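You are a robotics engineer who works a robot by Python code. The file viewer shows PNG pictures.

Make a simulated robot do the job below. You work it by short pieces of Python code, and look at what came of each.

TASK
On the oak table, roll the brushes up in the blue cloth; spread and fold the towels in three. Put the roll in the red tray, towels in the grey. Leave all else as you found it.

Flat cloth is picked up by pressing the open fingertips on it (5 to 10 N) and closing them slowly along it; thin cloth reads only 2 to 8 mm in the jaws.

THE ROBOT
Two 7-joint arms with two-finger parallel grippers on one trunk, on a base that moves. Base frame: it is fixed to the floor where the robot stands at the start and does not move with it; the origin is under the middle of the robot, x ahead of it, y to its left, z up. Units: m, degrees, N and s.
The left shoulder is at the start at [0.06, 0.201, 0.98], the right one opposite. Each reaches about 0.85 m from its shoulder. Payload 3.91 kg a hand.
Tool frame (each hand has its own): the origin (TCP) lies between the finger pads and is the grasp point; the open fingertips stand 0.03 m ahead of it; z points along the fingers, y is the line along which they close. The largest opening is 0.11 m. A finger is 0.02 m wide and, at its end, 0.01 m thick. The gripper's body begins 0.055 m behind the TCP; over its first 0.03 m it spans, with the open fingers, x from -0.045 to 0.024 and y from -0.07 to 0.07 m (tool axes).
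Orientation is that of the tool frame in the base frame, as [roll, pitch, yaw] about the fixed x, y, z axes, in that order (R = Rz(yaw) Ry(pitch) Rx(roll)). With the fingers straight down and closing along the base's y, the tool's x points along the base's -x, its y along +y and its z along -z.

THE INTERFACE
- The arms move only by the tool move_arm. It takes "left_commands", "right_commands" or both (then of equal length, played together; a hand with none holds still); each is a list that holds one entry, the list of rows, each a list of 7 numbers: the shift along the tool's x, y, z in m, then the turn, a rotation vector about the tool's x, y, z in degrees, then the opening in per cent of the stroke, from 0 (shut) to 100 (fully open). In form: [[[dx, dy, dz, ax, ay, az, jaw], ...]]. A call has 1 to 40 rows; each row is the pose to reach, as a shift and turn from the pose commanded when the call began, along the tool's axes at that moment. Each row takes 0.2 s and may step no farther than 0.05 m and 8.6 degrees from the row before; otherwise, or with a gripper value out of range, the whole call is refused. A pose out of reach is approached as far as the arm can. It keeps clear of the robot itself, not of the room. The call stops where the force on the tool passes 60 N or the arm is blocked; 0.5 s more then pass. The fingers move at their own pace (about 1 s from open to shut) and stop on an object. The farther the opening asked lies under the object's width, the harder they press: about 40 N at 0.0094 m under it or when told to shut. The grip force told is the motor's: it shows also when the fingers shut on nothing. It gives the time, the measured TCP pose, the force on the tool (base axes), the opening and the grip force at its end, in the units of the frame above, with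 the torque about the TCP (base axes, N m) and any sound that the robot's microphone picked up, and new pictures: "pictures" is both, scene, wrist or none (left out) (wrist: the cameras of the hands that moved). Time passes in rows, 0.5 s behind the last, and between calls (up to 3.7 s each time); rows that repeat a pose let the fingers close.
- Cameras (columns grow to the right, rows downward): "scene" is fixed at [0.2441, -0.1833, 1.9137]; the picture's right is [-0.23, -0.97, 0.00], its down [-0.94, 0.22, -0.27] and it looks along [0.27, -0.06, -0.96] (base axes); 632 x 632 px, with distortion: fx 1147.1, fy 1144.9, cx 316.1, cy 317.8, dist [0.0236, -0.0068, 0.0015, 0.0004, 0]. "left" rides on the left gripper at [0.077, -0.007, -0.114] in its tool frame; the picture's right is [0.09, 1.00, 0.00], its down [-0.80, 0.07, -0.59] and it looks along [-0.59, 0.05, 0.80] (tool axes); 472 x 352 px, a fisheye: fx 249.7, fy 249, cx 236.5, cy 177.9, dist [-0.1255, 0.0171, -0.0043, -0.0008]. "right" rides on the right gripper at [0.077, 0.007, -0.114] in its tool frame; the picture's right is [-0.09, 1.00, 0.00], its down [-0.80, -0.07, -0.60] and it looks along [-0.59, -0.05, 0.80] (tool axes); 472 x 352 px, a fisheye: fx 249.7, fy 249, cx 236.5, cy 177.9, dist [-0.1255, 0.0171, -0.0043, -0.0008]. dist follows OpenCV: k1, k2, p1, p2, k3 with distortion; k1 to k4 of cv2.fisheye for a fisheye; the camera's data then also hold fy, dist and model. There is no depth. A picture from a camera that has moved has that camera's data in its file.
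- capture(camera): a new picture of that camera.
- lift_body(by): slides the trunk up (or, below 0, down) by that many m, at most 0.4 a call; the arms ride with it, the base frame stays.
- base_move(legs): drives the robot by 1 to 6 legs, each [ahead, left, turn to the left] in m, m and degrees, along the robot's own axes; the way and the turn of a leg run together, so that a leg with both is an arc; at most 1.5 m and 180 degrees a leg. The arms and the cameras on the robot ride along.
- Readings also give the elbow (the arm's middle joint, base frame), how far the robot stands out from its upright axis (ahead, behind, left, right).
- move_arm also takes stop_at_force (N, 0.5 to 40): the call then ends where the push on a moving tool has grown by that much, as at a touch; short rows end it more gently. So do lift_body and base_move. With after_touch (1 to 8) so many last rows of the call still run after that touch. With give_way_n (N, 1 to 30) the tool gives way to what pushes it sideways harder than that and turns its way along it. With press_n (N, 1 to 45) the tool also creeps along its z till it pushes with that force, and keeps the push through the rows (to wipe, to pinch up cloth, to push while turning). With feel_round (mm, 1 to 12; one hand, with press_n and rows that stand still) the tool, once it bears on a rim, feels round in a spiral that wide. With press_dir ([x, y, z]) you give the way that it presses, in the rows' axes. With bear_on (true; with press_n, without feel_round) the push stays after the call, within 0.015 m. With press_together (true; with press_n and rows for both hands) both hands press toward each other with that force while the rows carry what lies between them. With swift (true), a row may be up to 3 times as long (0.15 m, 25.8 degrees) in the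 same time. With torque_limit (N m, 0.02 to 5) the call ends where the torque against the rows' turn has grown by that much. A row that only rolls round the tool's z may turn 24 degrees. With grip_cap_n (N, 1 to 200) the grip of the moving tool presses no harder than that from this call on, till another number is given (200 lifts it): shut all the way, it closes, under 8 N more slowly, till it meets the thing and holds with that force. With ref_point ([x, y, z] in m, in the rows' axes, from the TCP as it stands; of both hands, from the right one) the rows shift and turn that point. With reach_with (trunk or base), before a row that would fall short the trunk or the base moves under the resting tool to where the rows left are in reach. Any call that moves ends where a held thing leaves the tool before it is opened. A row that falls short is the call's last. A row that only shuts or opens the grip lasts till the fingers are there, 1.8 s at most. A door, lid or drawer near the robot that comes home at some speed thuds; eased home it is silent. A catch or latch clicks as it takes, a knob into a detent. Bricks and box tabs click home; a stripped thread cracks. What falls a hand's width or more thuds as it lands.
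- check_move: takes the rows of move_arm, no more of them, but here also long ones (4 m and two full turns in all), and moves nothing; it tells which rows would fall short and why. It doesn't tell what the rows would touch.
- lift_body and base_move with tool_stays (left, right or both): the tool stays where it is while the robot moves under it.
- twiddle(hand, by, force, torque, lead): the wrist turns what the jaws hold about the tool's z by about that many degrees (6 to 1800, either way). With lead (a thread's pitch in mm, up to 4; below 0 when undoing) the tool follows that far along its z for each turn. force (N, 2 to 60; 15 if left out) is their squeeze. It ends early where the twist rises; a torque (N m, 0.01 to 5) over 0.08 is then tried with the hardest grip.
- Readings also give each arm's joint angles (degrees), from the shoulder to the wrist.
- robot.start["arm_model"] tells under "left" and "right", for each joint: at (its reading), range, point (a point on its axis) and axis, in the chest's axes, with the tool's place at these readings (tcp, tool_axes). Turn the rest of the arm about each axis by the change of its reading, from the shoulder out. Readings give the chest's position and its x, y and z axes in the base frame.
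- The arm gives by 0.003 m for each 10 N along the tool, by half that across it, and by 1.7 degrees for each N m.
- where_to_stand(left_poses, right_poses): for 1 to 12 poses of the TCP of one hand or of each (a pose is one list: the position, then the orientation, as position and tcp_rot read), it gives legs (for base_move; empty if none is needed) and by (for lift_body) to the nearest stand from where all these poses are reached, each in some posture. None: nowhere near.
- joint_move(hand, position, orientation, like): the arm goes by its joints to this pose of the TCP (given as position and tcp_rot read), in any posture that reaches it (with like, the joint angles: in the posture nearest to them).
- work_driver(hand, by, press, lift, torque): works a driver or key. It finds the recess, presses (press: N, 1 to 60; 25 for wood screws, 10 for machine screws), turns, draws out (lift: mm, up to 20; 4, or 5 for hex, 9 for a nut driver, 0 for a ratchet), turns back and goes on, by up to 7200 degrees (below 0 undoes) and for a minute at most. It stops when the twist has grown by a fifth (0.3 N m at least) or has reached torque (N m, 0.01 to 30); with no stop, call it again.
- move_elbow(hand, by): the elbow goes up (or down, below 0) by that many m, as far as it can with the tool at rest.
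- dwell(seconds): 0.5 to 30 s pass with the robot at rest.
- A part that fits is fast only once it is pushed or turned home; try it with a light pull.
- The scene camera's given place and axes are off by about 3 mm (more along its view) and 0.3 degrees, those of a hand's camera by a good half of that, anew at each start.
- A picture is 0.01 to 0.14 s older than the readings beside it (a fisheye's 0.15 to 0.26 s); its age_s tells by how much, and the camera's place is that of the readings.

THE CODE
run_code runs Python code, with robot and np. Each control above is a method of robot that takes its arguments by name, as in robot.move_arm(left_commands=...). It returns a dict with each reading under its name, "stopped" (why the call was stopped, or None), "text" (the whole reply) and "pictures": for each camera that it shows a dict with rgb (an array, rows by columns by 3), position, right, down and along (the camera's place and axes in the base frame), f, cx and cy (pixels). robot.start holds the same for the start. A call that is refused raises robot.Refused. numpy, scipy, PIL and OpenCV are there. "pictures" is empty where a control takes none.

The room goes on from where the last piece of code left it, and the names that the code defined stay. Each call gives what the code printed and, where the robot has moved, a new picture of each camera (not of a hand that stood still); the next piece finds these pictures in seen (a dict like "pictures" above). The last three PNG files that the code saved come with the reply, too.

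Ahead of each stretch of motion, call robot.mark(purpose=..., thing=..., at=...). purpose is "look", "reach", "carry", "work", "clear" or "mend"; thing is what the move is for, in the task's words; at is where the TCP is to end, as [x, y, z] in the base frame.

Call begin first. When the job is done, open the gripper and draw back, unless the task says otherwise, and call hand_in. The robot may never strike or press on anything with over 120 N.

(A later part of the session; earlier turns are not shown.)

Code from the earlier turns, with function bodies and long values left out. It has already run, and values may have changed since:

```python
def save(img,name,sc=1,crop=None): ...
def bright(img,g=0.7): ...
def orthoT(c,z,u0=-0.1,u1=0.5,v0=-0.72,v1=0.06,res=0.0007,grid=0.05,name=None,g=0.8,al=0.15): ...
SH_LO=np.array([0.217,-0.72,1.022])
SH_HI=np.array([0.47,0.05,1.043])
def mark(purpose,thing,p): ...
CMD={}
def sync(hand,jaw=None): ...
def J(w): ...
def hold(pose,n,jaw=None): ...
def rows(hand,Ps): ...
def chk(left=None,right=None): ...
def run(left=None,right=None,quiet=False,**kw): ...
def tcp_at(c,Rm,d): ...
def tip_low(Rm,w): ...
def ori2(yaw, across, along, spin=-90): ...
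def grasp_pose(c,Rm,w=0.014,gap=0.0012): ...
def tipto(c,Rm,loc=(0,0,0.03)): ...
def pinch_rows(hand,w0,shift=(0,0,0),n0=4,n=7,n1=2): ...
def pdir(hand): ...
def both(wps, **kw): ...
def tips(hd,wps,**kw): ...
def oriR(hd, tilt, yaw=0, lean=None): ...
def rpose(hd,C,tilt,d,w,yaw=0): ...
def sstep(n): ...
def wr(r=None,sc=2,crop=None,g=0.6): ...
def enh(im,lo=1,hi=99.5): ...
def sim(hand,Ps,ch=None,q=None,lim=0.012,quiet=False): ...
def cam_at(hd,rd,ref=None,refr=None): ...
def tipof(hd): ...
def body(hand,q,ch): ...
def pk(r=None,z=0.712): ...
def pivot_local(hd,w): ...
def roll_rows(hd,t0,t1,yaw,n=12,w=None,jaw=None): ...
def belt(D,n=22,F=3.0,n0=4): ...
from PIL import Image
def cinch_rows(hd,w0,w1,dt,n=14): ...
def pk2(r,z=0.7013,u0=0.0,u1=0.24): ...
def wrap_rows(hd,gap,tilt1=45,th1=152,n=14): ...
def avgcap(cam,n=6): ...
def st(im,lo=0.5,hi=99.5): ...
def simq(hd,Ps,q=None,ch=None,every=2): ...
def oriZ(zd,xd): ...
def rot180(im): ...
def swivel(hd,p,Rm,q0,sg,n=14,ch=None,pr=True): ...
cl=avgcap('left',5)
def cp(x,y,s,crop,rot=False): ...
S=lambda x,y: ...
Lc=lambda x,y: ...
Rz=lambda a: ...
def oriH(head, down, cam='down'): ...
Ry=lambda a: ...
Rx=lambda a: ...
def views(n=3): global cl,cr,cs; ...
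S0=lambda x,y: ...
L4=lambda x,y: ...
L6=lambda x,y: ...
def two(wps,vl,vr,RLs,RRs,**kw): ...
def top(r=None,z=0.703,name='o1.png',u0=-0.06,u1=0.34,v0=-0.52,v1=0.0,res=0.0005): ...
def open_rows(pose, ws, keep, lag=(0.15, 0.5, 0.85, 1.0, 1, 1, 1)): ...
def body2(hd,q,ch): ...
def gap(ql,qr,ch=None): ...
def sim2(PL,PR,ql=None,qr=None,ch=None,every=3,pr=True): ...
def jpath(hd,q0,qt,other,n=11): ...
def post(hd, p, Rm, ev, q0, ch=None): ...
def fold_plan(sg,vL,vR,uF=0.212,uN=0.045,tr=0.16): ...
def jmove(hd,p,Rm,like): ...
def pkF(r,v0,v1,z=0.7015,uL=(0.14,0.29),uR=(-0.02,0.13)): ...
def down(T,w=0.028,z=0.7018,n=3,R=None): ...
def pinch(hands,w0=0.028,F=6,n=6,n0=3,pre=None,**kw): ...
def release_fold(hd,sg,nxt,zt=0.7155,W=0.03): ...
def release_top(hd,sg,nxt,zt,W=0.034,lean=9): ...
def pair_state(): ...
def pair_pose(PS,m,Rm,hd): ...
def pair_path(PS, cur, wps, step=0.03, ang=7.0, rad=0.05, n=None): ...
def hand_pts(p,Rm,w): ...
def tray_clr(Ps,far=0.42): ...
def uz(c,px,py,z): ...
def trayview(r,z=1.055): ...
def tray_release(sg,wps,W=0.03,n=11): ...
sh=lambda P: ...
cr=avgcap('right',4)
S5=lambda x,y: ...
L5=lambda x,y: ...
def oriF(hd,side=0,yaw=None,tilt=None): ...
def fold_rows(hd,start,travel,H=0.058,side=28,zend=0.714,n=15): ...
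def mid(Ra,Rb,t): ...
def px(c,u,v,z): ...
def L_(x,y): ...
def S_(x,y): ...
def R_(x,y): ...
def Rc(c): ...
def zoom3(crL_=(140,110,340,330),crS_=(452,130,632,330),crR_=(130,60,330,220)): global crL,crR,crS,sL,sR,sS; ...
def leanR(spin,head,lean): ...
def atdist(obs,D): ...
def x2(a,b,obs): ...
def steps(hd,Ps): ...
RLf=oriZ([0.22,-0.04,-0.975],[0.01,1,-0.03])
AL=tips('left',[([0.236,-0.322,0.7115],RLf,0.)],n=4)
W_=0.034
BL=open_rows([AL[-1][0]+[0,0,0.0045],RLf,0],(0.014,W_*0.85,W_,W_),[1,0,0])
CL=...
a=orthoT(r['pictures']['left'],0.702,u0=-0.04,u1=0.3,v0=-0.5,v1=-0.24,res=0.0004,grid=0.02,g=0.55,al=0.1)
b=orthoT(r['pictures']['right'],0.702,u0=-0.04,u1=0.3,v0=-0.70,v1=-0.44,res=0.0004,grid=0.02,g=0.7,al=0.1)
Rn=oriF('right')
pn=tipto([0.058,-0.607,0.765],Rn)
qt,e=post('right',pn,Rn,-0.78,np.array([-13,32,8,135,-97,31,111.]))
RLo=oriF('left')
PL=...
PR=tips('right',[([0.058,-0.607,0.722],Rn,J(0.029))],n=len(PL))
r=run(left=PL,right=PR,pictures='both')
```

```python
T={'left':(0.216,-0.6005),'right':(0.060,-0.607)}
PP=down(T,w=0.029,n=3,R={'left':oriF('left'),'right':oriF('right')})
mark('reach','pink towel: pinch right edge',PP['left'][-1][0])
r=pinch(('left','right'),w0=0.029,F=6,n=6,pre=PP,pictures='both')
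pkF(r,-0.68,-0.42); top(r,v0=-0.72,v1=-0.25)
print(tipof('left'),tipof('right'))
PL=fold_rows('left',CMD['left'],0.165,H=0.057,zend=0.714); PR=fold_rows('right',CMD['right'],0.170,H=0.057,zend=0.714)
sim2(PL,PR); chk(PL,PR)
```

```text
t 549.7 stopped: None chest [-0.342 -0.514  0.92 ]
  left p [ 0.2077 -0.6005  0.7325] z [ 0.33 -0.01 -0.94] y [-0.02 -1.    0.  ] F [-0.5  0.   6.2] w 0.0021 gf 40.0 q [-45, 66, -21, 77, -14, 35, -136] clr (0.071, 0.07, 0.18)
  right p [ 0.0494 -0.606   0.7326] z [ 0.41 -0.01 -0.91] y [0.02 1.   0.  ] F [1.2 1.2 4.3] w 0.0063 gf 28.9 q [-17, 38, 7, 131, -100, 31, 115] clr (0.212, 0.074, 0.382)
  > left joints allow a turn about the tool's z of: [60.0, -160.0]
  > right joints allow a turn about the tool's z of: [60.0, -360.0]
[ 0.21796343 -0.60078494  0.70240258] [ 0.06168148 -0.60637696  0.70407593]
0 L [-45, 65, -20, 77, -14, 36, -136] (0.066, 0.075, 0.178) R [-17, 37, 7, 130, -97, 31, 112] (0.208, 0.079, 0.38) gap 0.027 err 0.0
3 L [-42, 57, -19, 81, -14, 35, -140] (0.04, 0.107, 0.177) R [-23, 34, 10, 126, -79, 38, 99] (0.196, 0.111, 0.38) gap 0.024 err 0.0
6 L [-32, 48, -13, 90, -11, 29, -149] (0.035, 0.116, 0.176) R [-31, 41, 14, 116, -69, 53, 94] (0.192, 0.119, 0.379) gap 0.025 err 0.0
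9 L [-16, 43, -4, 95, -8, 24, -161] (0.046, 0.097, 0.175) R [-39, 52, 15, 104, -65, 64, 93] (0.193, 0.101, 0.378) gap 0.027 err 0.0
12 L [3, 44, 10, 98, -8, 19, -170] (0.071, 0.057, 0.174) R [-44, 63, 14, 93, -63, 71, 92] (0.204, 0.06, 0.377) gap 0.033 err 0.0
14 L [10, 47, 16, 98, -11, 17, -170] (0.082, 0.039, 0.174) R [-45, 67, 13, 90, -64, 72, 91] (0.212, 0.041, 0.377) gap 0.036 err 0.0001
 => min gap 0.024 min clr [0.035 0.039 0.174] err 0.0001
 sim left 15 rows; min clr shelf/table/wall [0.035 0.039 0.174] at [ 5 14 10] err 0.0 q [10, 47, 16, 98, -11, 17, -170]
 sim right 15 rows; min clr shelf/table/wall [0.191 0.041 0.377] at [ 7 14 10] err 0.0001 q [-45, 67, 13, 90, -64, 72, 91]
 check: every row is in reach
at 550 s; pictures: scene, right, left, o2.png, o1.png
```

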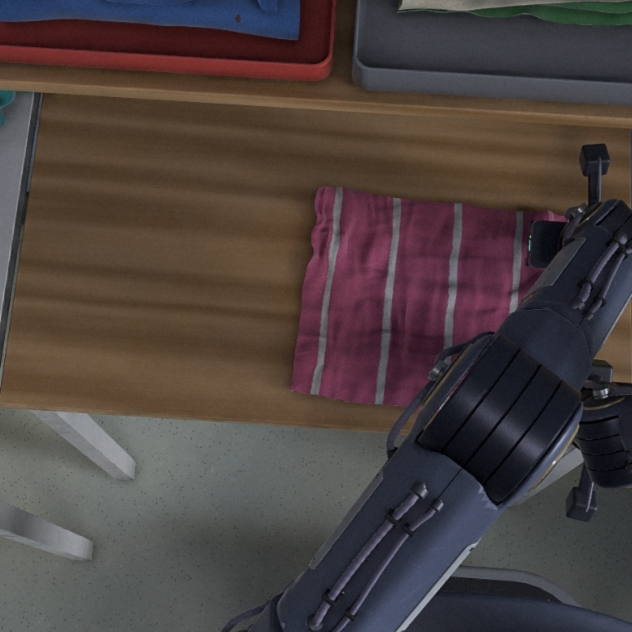

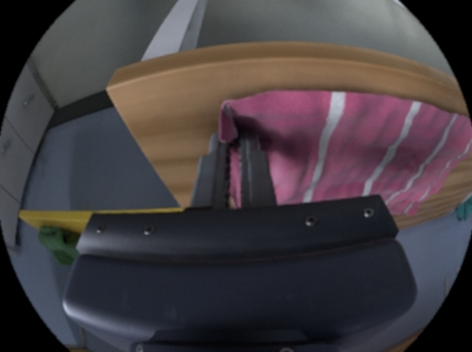

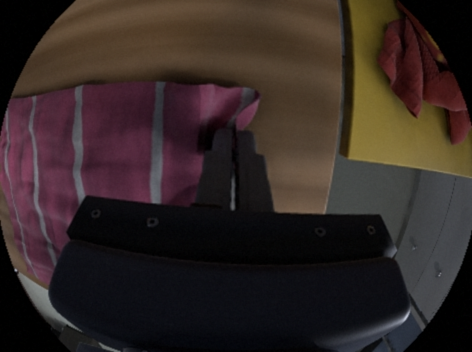

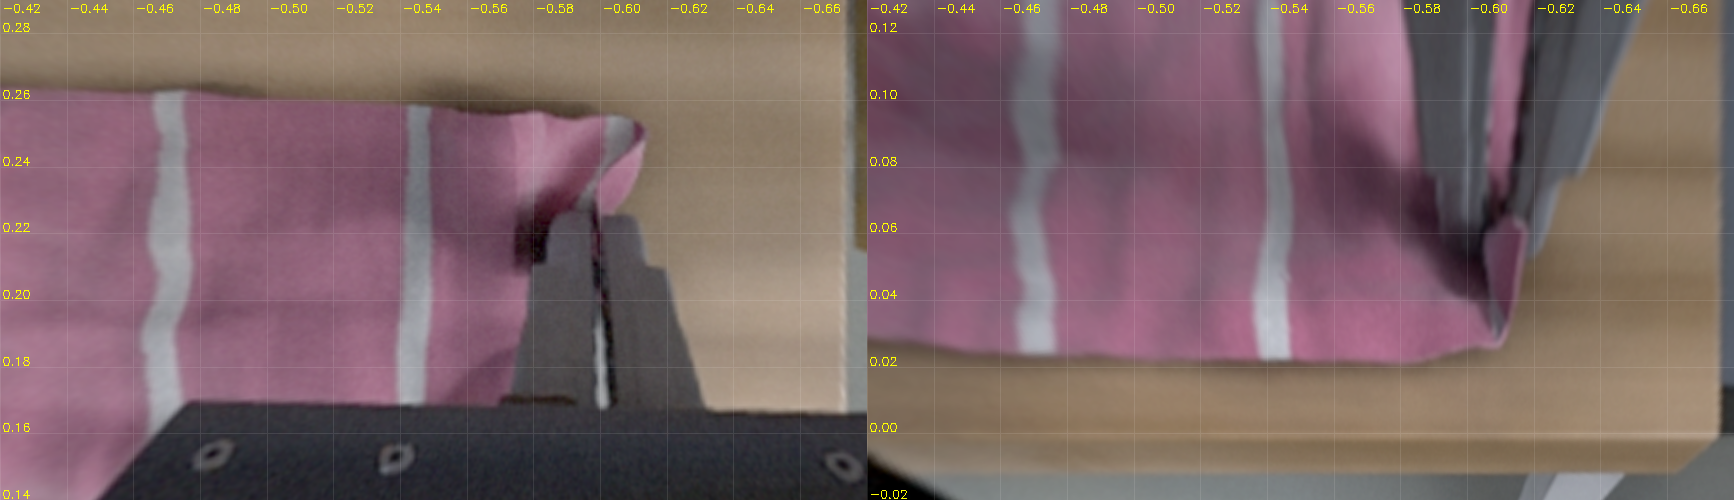

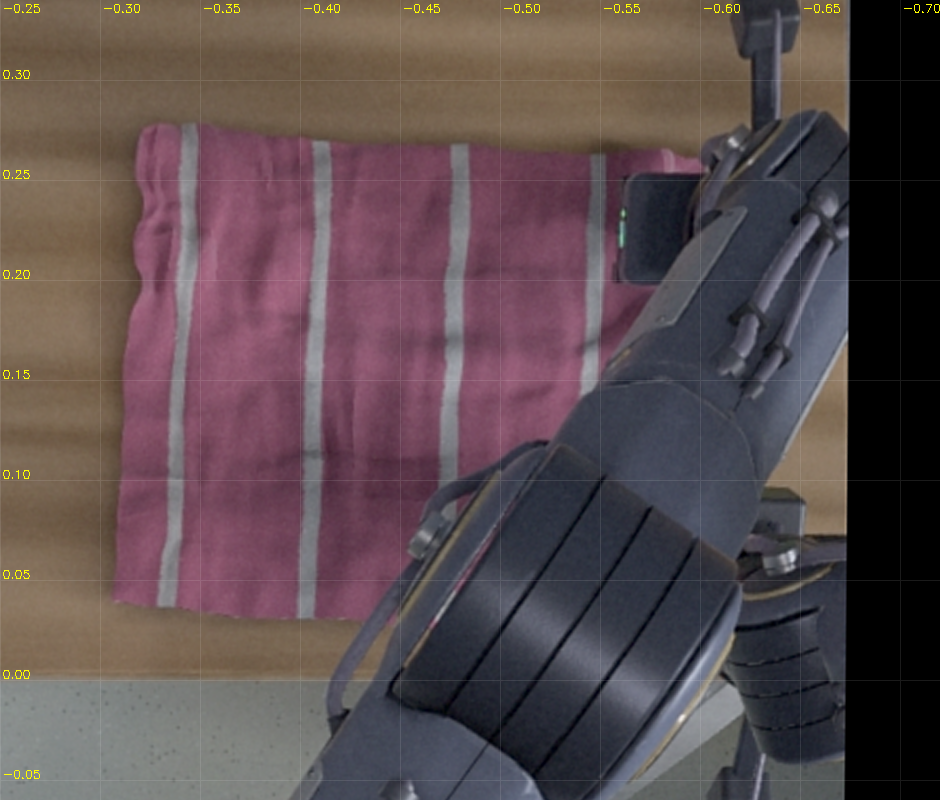

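```python
YW=-2.5
PL=fold_rows('left',CMD['left'],0.141,H=0.052,zend=0.714); PR=fold_rows('right',CMD['right'],0.155,H=0.055,zend=0.714)
sim2(PL,PR,pr=False); chk(PL,PR)
mark('work','pink towel: first fold',PL[-1][0])
r=run(left=PL,right=PR,pictures='both')
top(r,v0=-0.72,v1=-0.25)
pkF(r,-0.58,-0.28)
print(tipof('left'),tipof('right'))
```

```text
=> min gap 0.022 min clr [0.035 0.039 0.168] err 0.0002
 sim left 15 rows; min clr shelf/table/wall [0.035 0.039 0.168] at [ 5 14 13] err 0.0002 q [4, 48, 12, 96, -7, 18, -170]
 sim right 15 rows; min clr shelf/table/wall [0.188 0.042 0.372] at [ 7 14 12] err 0.0 q [-44, 65, 12, 93, -64, 71, 91]
 check: every row is in reach
t 553.8 stopped: None chest [-0.341 -0.512  0.921]
  left p [ 0.2144 -0.4461  0.7382] z [ 0.31 -0.45 -0.84] y [-0.01 -0.88  0.47] F [-0.   0.1  0.3] w 0.0021 gf 40.0 q [9, 49, 19, 96, -22, 19, -158] clr (0.078, 0.04, 0.169)
  right p [ 0.0561 -0.4372  0.7366] z [ 0.39 -0.44 -0.81] y [ 0.01  0.88 -0.47] F [0.8 1.3 0.9] w 0.0056 gf 25.8 q [-44, 65, 12, 93, -64, 71, 91] clr (0.21, 0.04, 0.375)
  > left joints allow a turn about the tool's z of: [50.0, -360.0]
  > right joints allow a turn about the tool's z of: [140.0, -270.0]
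[ 0.22357462 -0.45970049  0.71307607] [ 0.06793545 -0.45029499  0.71232962]
at 554 s; pictures: scene, right, left, o1.png, o2.png
```

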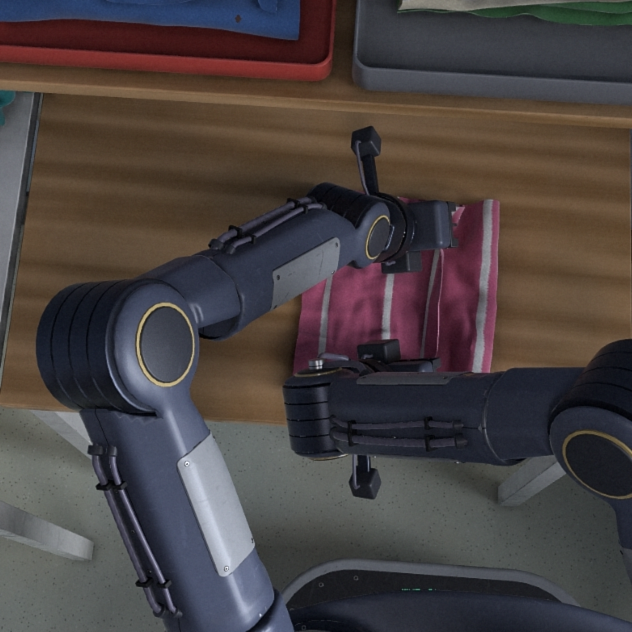

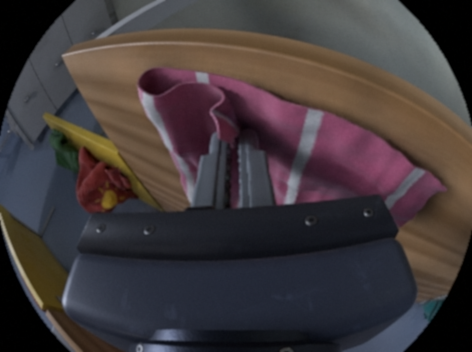

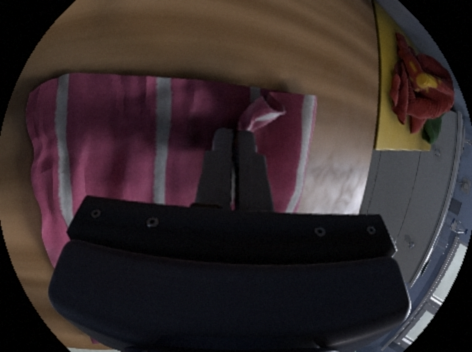

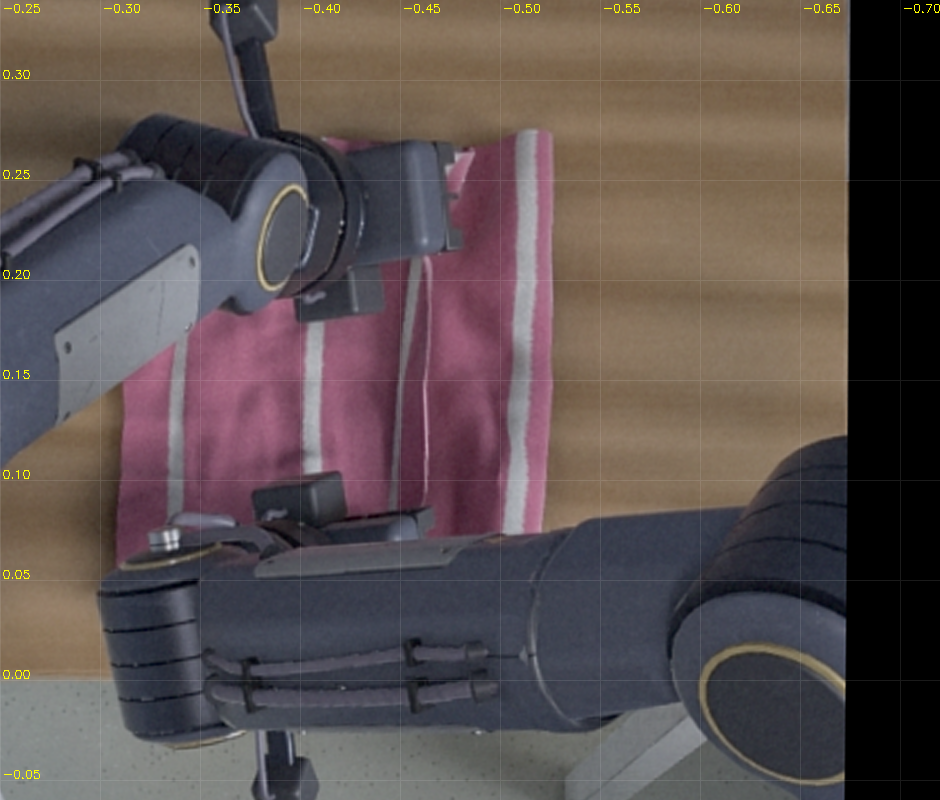

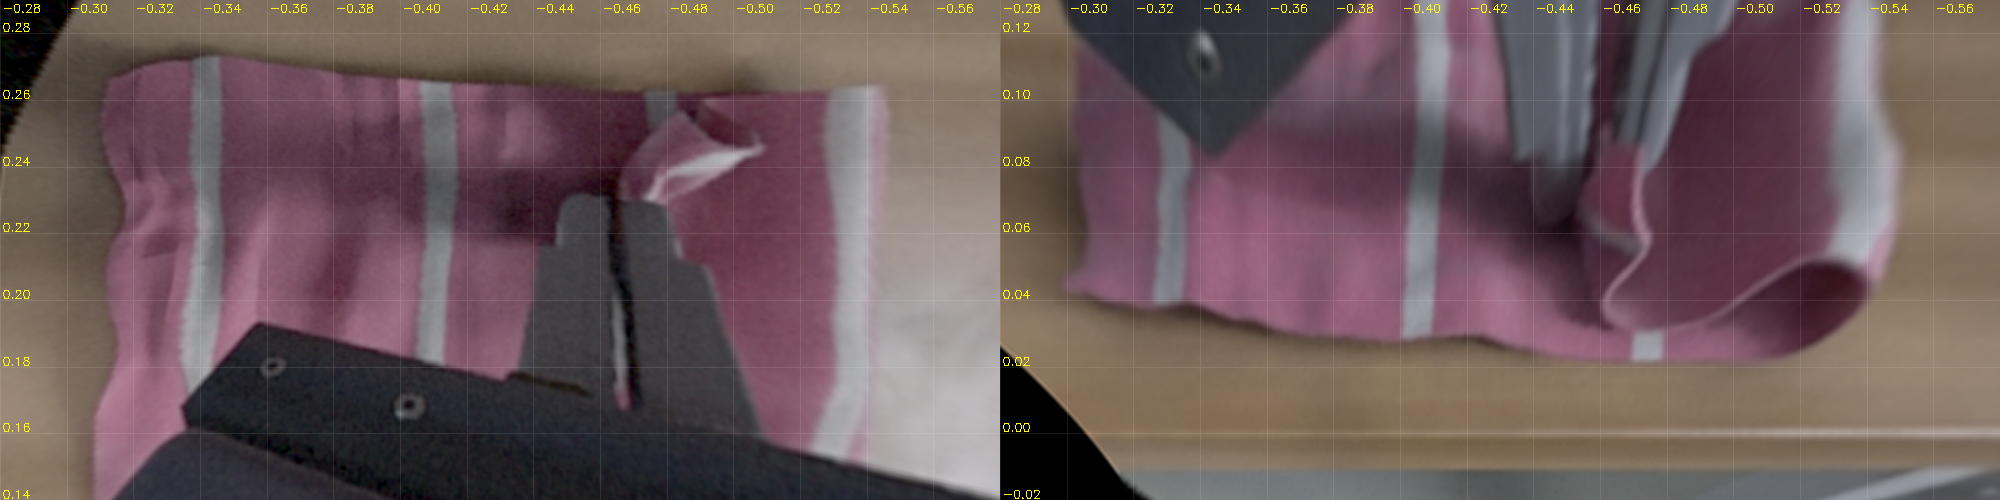

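```python
def release_fold2(hd,sg,nxt,zt=0.7125,W=0.04,du=0.0):
    p,Rm,_=CMD[hd]; t0=tipof(hd); base=oriF(hd)
    A=open_rows([p+[0,0,0.002],Rm,0],(0.016,W*0.8,W,W),[0,sg,0]); a=A[-1]
    A+=tips(hd,[([t0[0]+du*0.7,t0[1]+sg*0.012,zt+0.004],Rx(-sg*12)@base,None),([t0[0]+du,t0[1]+sg*0.035,zt+0.001],Rx(-sg*3)@base,None),([t0[0]+du,t0[1]+sg*0.062,zt+0.001],base,None),(nxt,base,J(0.029))],start=a,rad=0.01,step=0.02,n=11)
    return A
YW=-2.5
PL=release_fold2('left',1,[0.234,-0.328,0.723],du=0.016); PR=release_fold2('right',1,[0.078,-0.319,0.723],du=-0.008)
n_=max(len(PL),len(PR)); PL+=hold(PL[-1],n_-len(PL)); PR+=hold(PR[-1],n_-len(PR))
for P in (PL,PR): print([ (round(float((p+Rm[:,2]*0.03)[1]),3),round(float(p[2]+tip_low(Rm,j*0.0011)),3)) for p,Rm,j in P])
sim2(PL,PR); chk(PL,PR)
```

```text
[(-0.462, 0.705), (-0.469, 0.705), (-0.475, 0.706), (-0.477, 0.708), (-0.471, 0.707), (-0.459, 0.707), (-0.446, 0.707), (-0.43, 0.708), (-0.412, 0.709), (-0.395, 0.711), (-0.379, 0.713), (-0.362, 0.715), (-0.346, 0.717), (-0.333, 0.719), (-0.328, 0.72)]
[(-0.453, 0.704), (-0.459, 0.703), (-0.465, 0.705), (-0.468, 0.706), (-0.461, 0.706), (-0.45, 0.706), (-0.437, 0.706), (-0.42, 0.707), (-0.402, 0.709), (-0.385, 0.71), (-0.368, 0.712), (-0.353, 0.714), (-0.337, 0.717), (-0.324, 0.718), (-0.319, 0.719)]
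0 L [8, 49, 19, 96, -22, 19, -157] (0.075, 0.042, 0.168) R [-44, 65, 12, 93, -64, 71, 91] (0.206, 0.043, 0.373) gap 0.036 err 0.0
3 L [5, 49, 18, 96, -22, 19, -155] (0.07, 0.05, 0.168) R [-43, 62, 12, 96, -64, 70, 91] (0.203, 0.051, 0.374) gap 0.036 err 0.0
6 L [-10, 48, 2, 93, -30, 24, -147] (0.057, 0.066, 0.16) R [-40, 58, 14, 102, -68, 56, 102] (0.206, 0.068, 0.378) gap 0.043 err 0.0
9 L [-15, 48, -7, 92, -35, 29, -145] (0.052, 0.08, 0.156) R [-40, 59, 15, 100, -71, 48, 108] (0.207, 0.082, 0.379) gap 0.043 err 0.0
12 L [-9, 44, -6, 94, -35, 28, -151] (0.049, 0.086, 0.16) R [-42, 64, 17, 89, -67, 53, 103] (0.193, 0.088, 0.367) gap 0.029 err 0.0
14 L [-6, 43, -5, 95, -35, 28, -153] (0.049, 0.089, 0.161) R [-43, 66, 18, 85, -66, 54, 101] (0.187, 0.091, 0.362) gap 0.023 err 0.0001
 => min gap 0.023 min clr [0.049 0.042 0.156] err 0.0001
 sim left 15 rows; min clr shelf/table/wall [0.049 0.042 0.156] at [12  0  8] err 0.0001 q [-6, 43, -5, 95, -35, 28, -153]
 sim right 15 rows; min clr shelf/table/wall [0.187 0.043 0.362] at [14  0 14] err 0.0001 q [-43, 66, 18, 85, -66, 54, 101]
 check: every row is in reach
at 554 s; pictures: scene
```

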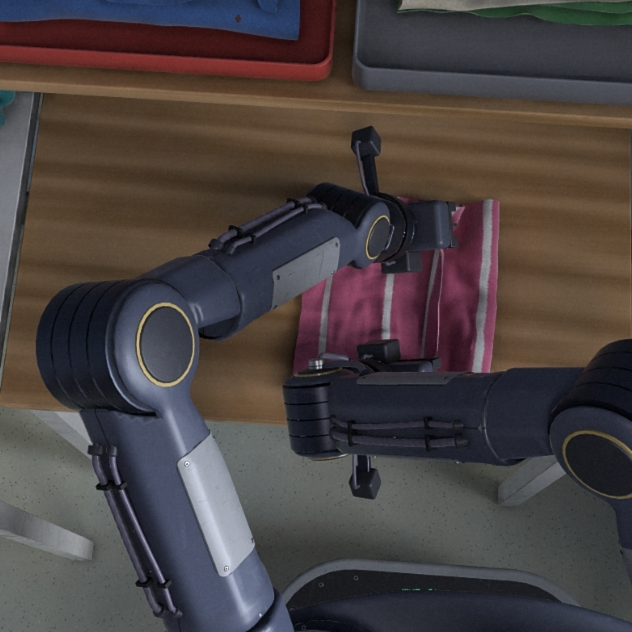

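```python
for k in PR[:6]: k[0]=k[0]+[0,0,0.0015]
mark('reach','pink towel: left edge',PL[-1][0])
r=run(left=PL,right=PR,pictures='both')
top(r,v0=-0.72,v1=-0.25)
pkF(r,-0.56,-0.26)
```

```text
t 557.4 stopped: None chest [-0.341 -0.512  0.92 ]
  left p [ 0.2242 -0.3281  0.7511] z [ 0.32 -0.01 -0.95] y [-0.04 -1.   -0.  ] F [ 0.3 -0.2  0.1] w 0.0301 gf 0.1 q [-4, 42, -2, 95, -39, 29, -150] clr (0.048, 0.089, 0.162)
  right p [ 0.0662 -0.3186  0.7502] z [ 0.4  -0.02 -0.92] y [ 0.04  1.   -0.  ] F [0.3 1.6 0.4] w 0.0286 gf 0.0 q [-43, 66, 19, 85, -66, 55, 101] clr (0.187, 0.092, 0.363)
  > left joints allow a turn about the tool's z of: [40.0, -260.0]
  > right joints allow a turn about the tool's z of: [140.0, -270.0]
at 557 s; pictures: scene, right, left, o1.png
```

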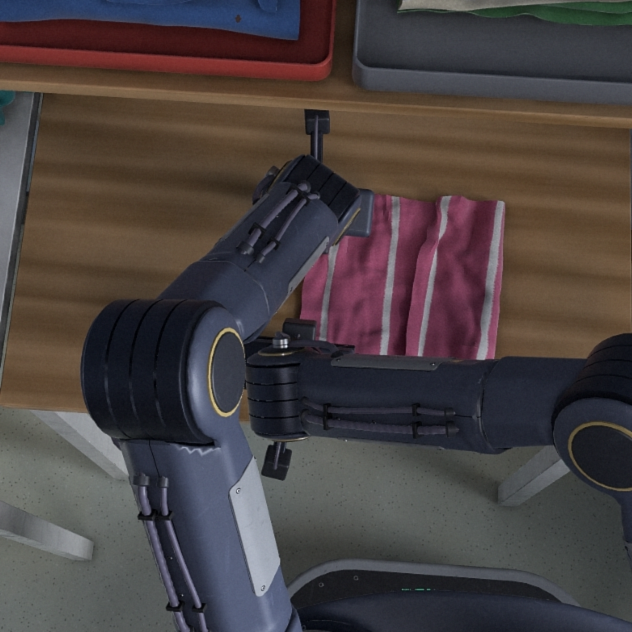

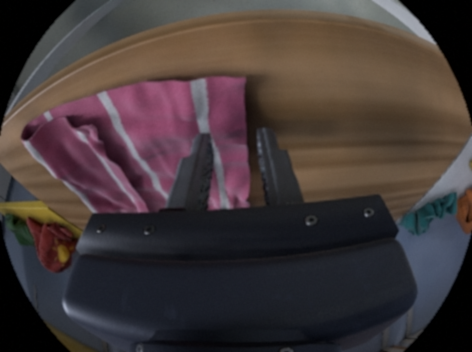

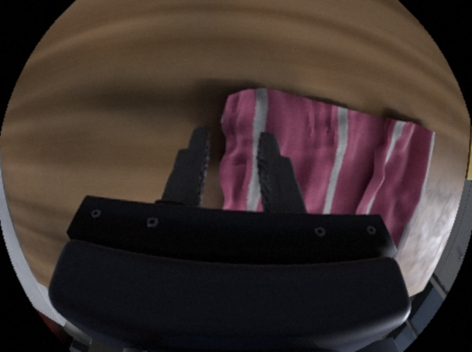

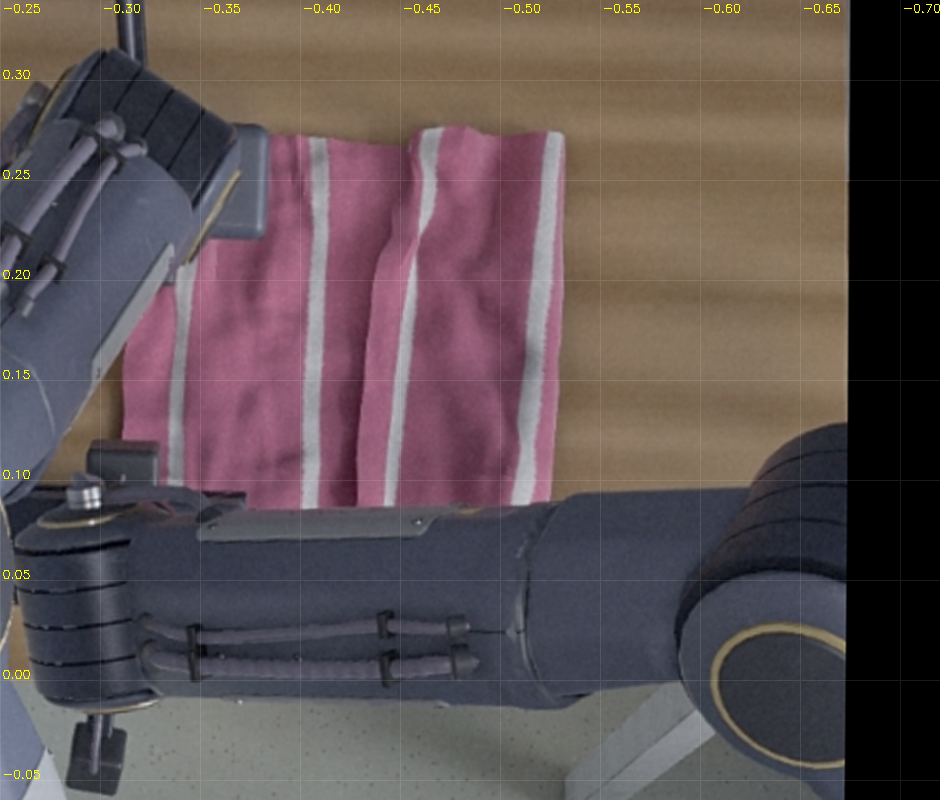

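```python
pkF(r,-0.46,-0.26,uL=(0.16,0.31),uR=(0.0,0.15))
```

```text
at 557 s; pictures: o2.png
```

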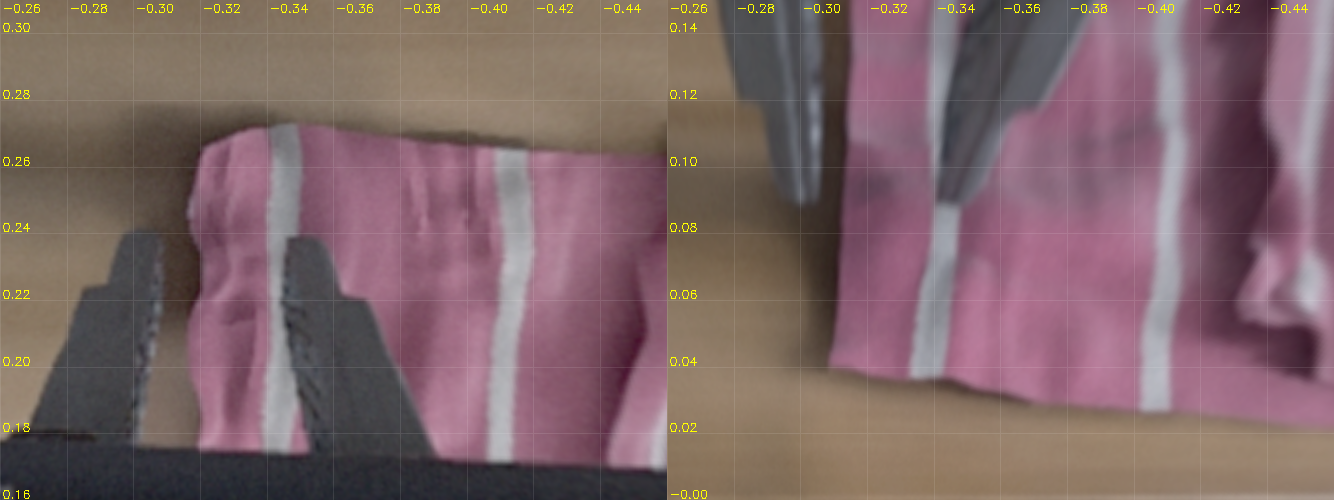

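```python
T={'left':(0.234,-0.330),'right':(0.076,-0.3225)}
PP=down(T,w=0.029,n=3,R={'left':oriF('left'),'right':oriF('right')})
mark('reach','pink towel: pinch left edge',PP['left'][-1][0])
r=pinch(('left','right'),w0=0.029,F=6,n=6,pre=PP,pictures='both')
pkF(r,-0.56,-0.28,uL=(0.16,0.31),uR=(0.0,0.15)); top(r,v0=-0.62,v1=-0.25)
print(tipof('left'),tipof('right'))
```

```text
t 572.0 stopped: None chest [-0.341 -0.512  0.92 ]
  left p [ 0.226  -0.3297  0.7325] z [ 0.33 -0.02 -0.94] y [-0.05 -1.    0.  ] F [ 1.2 -0.5  6.1] w 0.0023 gf 33.7 q [-4, 45, -3, 95, -41, 26, -149] clr (0.063, 0.07, 0.162)
  right p [ 0.0654 -0.3222  0.7324] z [ 0.41 -0.01 -0.91] y [0.05 1.   0.01] F [0.5 1.5 6.6] w 0.0022 gf 36.6 q [-43, 67, 17, 86, -68, 52, 104] clr (0.196, 0.073, 0.364)
  > left joints allow a turn about the tool's z of: [40.0, -260.0]
  > right joints allow a turn about the tool's z of: [140.0, -280.0]
[ 0.23606243 -0.33016775  0.70255009] [ 0.0778654  -0.32288101  0.70320165]
at 572 s; pictures: scene, right, left, o2.png, o1.png
```

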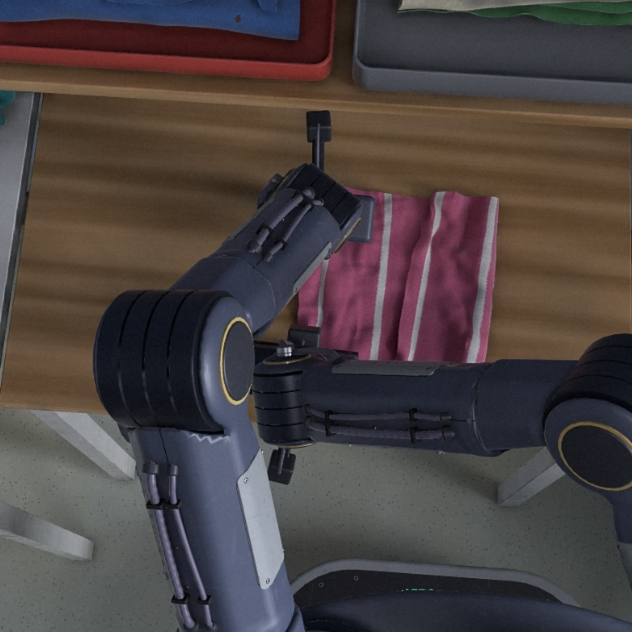

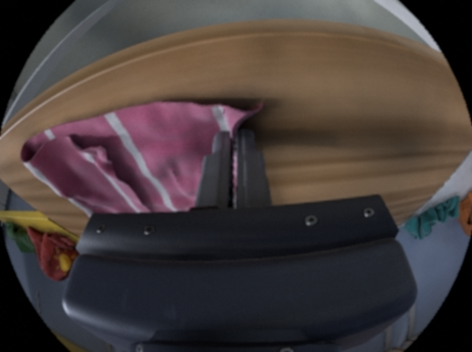

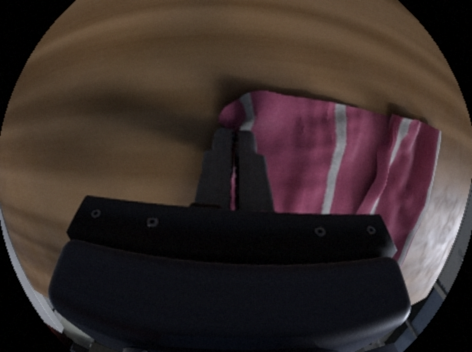

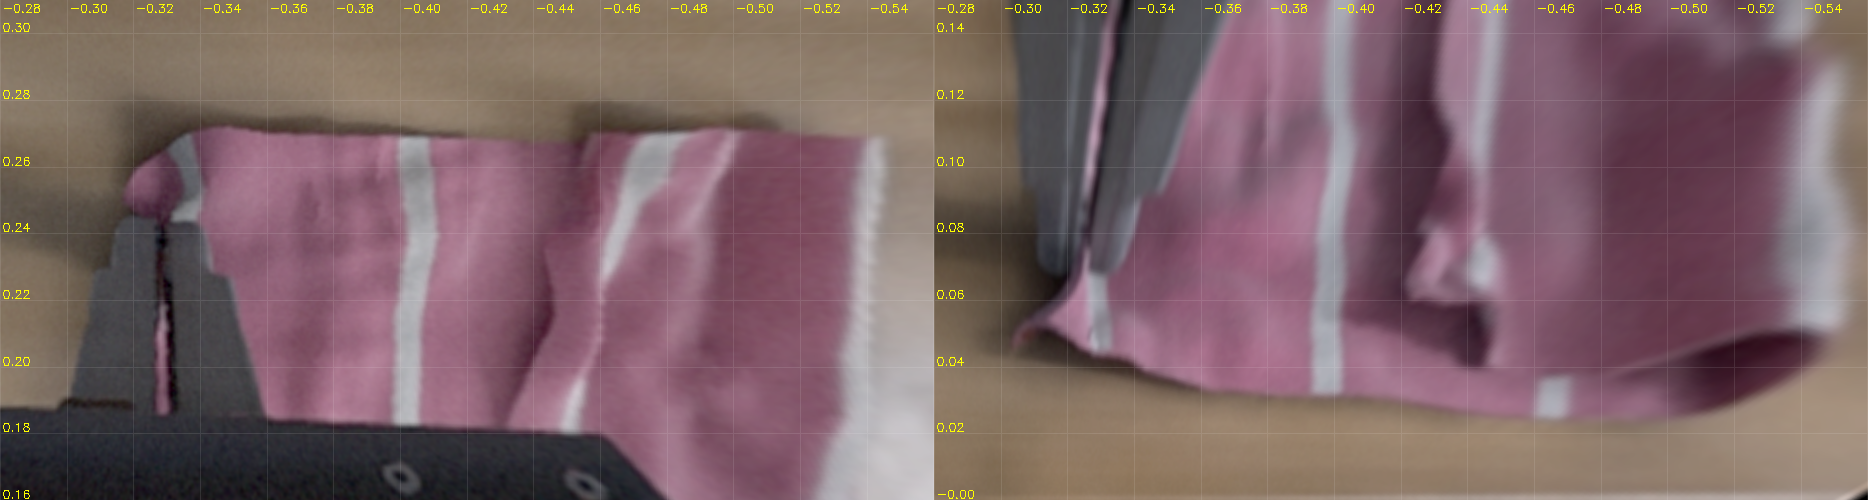

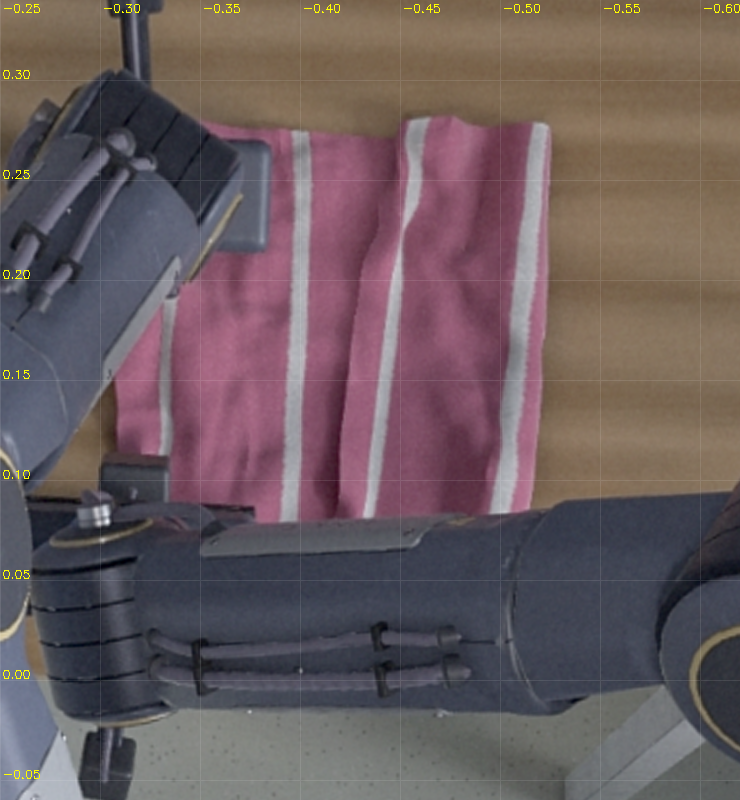

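```python
YW=-2.5
PL=fold_rows('left',CMD['left'],-0.164,H=0.056,zend=0.720); PR=fold_rows('right',CMD['right'],-0.163,H=0.056,zend=0.721)
sim2(PL,PR); chk(PL,PR)
assert sim('left',PL,lim=0.012,quiet=True) is not None
mark('work','pink towel: second fold',PL[-1][0])
r=run(left=PL,right=PR,pictures='both')
top(r,v0=-0.68,v1=-0.3)
pkF(r,-0.58,-0.36,z=0.708,uL=(0.16,0.31),uR=(0.0,0.15))
print(tipof('left'),tipof('right'))
```

```text
0 L [-4, 44, -3, 95, -41, 27, -149] (0.059, 0.075, 0.161) R [-43, 67, 17, 86, -67, 53, 103] (0.192, 0.078, 0.362) gap 0.026 err 0.0
3 L [-11, 42, -4, 94, -41, 34, -145] (0.028, 0.108, 0.162) R [-40, 58, 19, 94, -67, 50, 103] (0.182, 0.111, 0.364) gap 0.02 err 0.0
6 L [-23, 46, -7, 90, -45, 42, -136] (0.018, 0.118, 0.165) R [-33, 47, 18, 107, -72, 39, 108] (0.183, 0.121, 0.366) gap 0.02 err 0.0
9 L [-32, 53, -9, 84, -47, 50, -129] (0.026, 0.101, 0.169) R [-28, 40, 13, 119, -85, 25, 119] (0.189, 0.104, 0.369) gap 0.023 err 0.0001
12 L [-38, 63, -11, 77, -48, 56, -125] (0.054, 0.062, 0.171) R [-15, 41, 16, 127, -124, 20, 150] (0.207, 0.065, 0.371) gap 0.031 err 0.0001
14 L [-39, 66, -12, 76, -49, 57, -124] (0.069, 0.045, 0.171) R [-7, 44, 21, 128, -135, 23, 157] (0.205, 0.048, 0.372) gap 0.034 err 0.0
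 => min gap 0.019 min clr [0.018 0.045 0.161] err 0.0002
 sim left 15 rows; min clr shelf/table/wall [0.018 0.045 0.161] at [ 6 14  0] err 0.0 q [-39, 66, -12, 76, -49, 57, -124]
 sim right 15 rows; min clr shelf/table/wall [0.182 0.048 0.362] at [ 3 14  0] err 0.0002 q [-7, 44, 21, 128, -135, 23, 157]
 check: every row is in reach
t 576.0 stopped: None chest [-0.341 -0.514  0.921]
  left p [ 0.2177 -0.5064  0.7437] z [ 0.35  0.43 -0.83] y [-0.04 -0.88 -0.47] F [ 0.1 -0.3 -0.1] w 0.0023 gf 34.5 q [-38, 66, -11, 76, -50, 58, -123] clr (0.069, 0.045, 0.172)
  right p [ 0.058  -0.4986  0.7449] z [ 0.43  0.41 -0.8 ] y [0.04 0.88 0.47] F [0.4 1.5 0.3] w 0.0022 gf 37.2 q [-5, 45, 24, 128, -134, 26, 154] clr (0.204, 0.048, 0.374)
  > left joints allow a turn about the tool's z of: [50.0, -200.0]
  > right joints allow a turn about the tool's z of: [80.0, -360.0]
[ 0.22809662 -0.49346132  0.71867755] [ 0.07090526 -0.48620783  0.72082529]
at 576 s; pictures: scene, right, left, o1.png, o2.png
```

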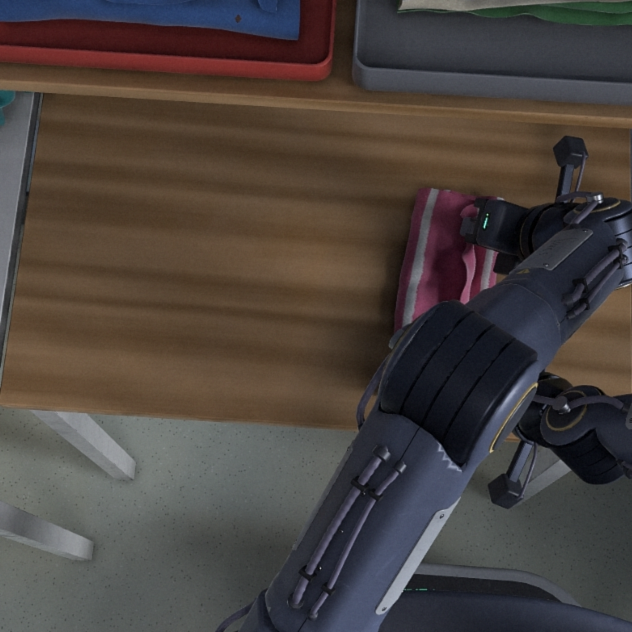

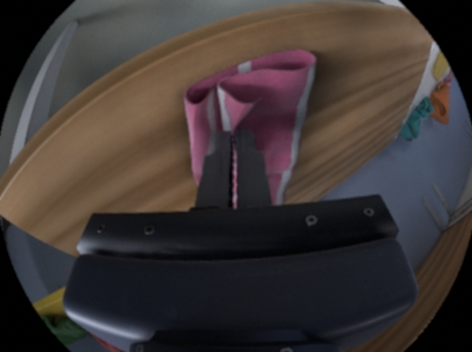

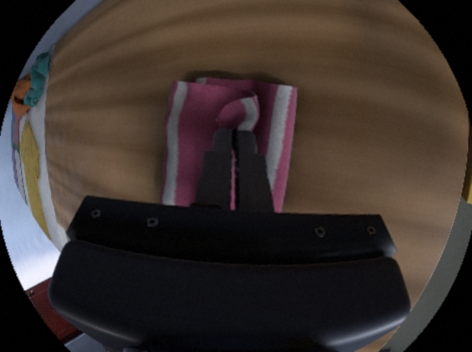

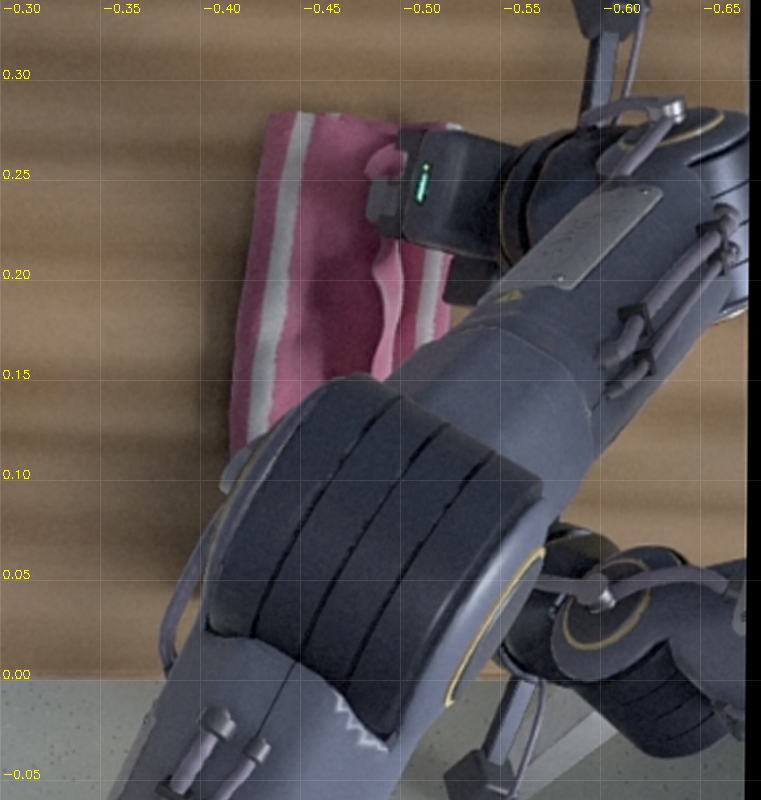

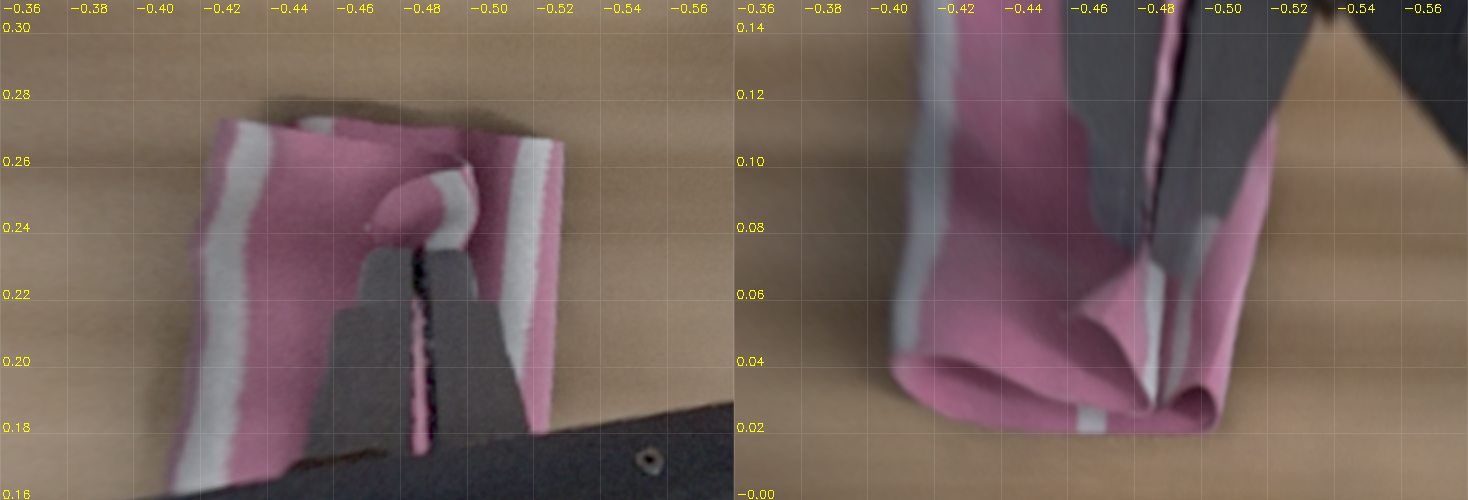

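```python
def release_top2(hd,sg,nxt,zt,W=0.04,lean=9,du=0.):
    p,Rm,_=CMD[hd]; t0=tipof(hd); base=oriF(hd)
    A=open_rows([p+[0,0,0.001],Rm,0],(0.016,W*0.8,W,W),[0,sg,0]); a=A[-1]
    A+=tips(hd,[([t0[0]+du*0.8,t0[1]+sg*0.004,zt+0.004],Rx(-sg*16)@base,None),([t0[0]+du,t0[1]+sg*0.022,zt+0.001],Rx(-sg*10)@base,None),([t0[0]+du,t0[1]+sg*0.046,zt],Rx(-sg*2)@base,None),([t0[0]+du,t0[1]+sg*0.042,zt+0.016],Rx(-sg*4)@base,None),(nxt,Rx(-sg*lean)@base,J(0.04))],start=a,rad=0.006,step=0.02,n=11)
    return A
YW=-5.0
PL=release_top2('left',-1,[0.232,-0.512,0.741],0.7175,du=0.014); PR=release_top2('right',-1,[0.062,-0.497,0.741],0.7185,du=-0.016)
n_=max(len(PL),len(PR)); PL+=hold(PL[-1],n_-len(PL)); PR+=hold(PR[-1],n_-len(PR))
for P in (PL,PR): print([ (round(float((p+Rm[:,2]*0.03)[1]),3),round(float(p[2]+tip_low(Rm,j*0.0011)),3)) for p,Rm,j in P])
sim2(PL,PR); chk(PL,PR)
```

```text
[(-0.491, 0.71), (-0.485, 0.709), (-0.478, 0.711), (-0.476, 0.712), (-0.48, 0.712), (-0.487, 0.711), (-0.495, 0.71), (-0.505, 0.71), (-0.518, 0.711), (-0.53, 0.712), (-0.538, 0.719), (-0.534, 0.728), (-0.523, 0.731), (-0.515, 0.733), (-0.512, 0.733)]
[(-0.484, 0.711), (-0.477, 0.711), (-0.471, 0.712), (-0.469, 0.713), (-0.473, 0.713), (-0.48, 0.712), (-0.488, 0.711), (-0.5, 0.71), (-0.513, 0.711), (-0.527, 0.713), (-0.53, 0.722), (-0.522, 0.729), (-0.51, 0.731), (-0.501, 0.732), (-0.497, 0.732)]
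0 L [-37, 65, -11, 76, -50, 58, -124] (0.068, 0.046, 0.171) R [-5, 45, 24, 128, -133, 25, 154] (0.204, 0.05, 0.372) gap 0.035 err 0.0001
3 L [-37, 63, -11, 78, -51, 57, -124] (0.06, 0.054, 0.17) R [-9, 44, 23, 126, -128, 24, 153] (0.205, 0.058, 0.371) gap 0.034 err 0.0001
6 L [-32, 61, -6, 78, -47, 51, -128] (0.046, 0.065, 0.158) R [-24, 42, 11, 125, -103, 24, 136] (0.212, 0.069, 0.379) gap 0.044 err 0.0
9 L [-27, 60, -1, 78, -43, 43, -130] (0.043, 0.078, 0.153) R [-30, 42, 7, 124, -86, 33, 118] (0.212, 0.083, 0.382) gap 0.053 err 0.0
12 L [-28, 57, -1, 79, -43, 46, -130] (0.029, 0.095, 0.158) R [-29, 40, 10, 123, -81, 32, 114] (0.202, 0.098, 0.378) gap 0.042 err 0.0002
14 L [-29, 56, -2, 81, -44, 47, -130] (0.029, 0.096, 0.163) R [-29, 40, 10, 122, -81, 31, 114] (0.198, 0.098, 0.375) gap 0.036 err 0.0
 => min gap 0.034 min clr [0.029 0.046 0.153] err 0.0002
 sim left 15 rows; min clr shelf/table/wall [0.029 0.046 0.153] at [12  0  8] err 0.0002 q [-29, 56, -2, 81, -44, 47, -130]
 sim right 15 rows; min clr shelf/table/wall [0.198 0.05  0.371] at [14  0  3] err 0.0002 q [-29, 40, 10, 122, -81, 31, 114]
 check: every row is in reach
at 576 s; pictures: scene
```

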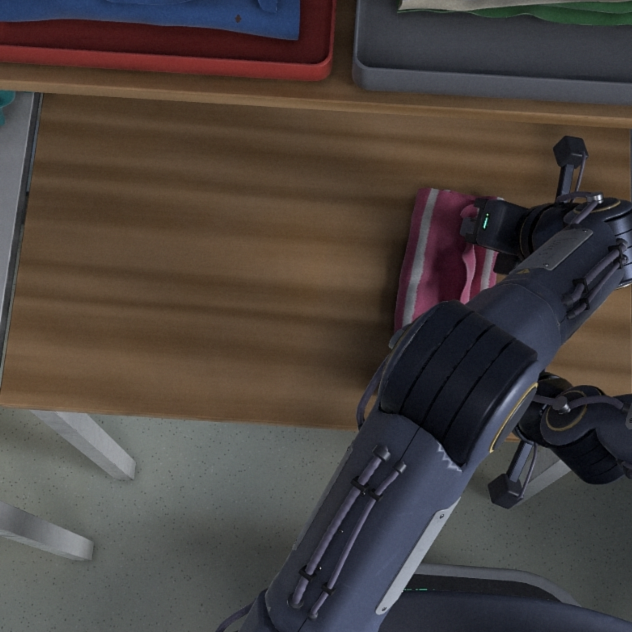

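```python
mark('clear','pink towel: let go of the second fold',PL[-1][0])
r=run(left=PL,right=PR,pictures='both')
views(4)
top(r,v0=-0.68,v1=-0.3)
pkF({'pictures':{'left':cl,'right':cr}},-0.58,-0.36,z=0.708,uL=(0.16,0.31),uR=(0.0,0.15))
a=Image.fromarray(bright(cl['rgb'][50:220,140:320],0.55)).resize((900,850),Image.BICUBIC)
b=Image.fromarray(bright(cr['rgb'][30:200,170:350],0.7)).resize((900,850),Image.BICUBIC)
save(np.hstack([np.array(a),np.array(b)]),'o3.png')
```

```text
t 579.4 stopped: None chest [-0.341 -0.513  0.921]
  left p [ 0.2225 -0.515   0.7682] z [ 0.33  0.12 -0.94] y [-0.09 -0.98 -0.16] F [ 0.4 -0.3  0.1] w 0.0403 gf 0.0 q [-29, 56, -3, 82, -44, 46, -130] clr (0.031, 0.096, 0.165)
  right p [ 0.0499 -0.5001  0.7681] z [ 0.4   0.11 -0.91] y [0.09 0.98 0.15] F [0.4 1.3 0.6] w 0.0402 gf 0.1 q [-25, 41, 16, 122, -82, 34, 114] clr (0.198, 0.099, 0.376)
  > left joints allow a turn about the tool's z of: [50.0, -210.0]
  > right joints allow a turn about the tool's z of: [190.0, -280.0]
at 579 s; pictures: scene, right, left, o1.png, o2.png, o3.png
```

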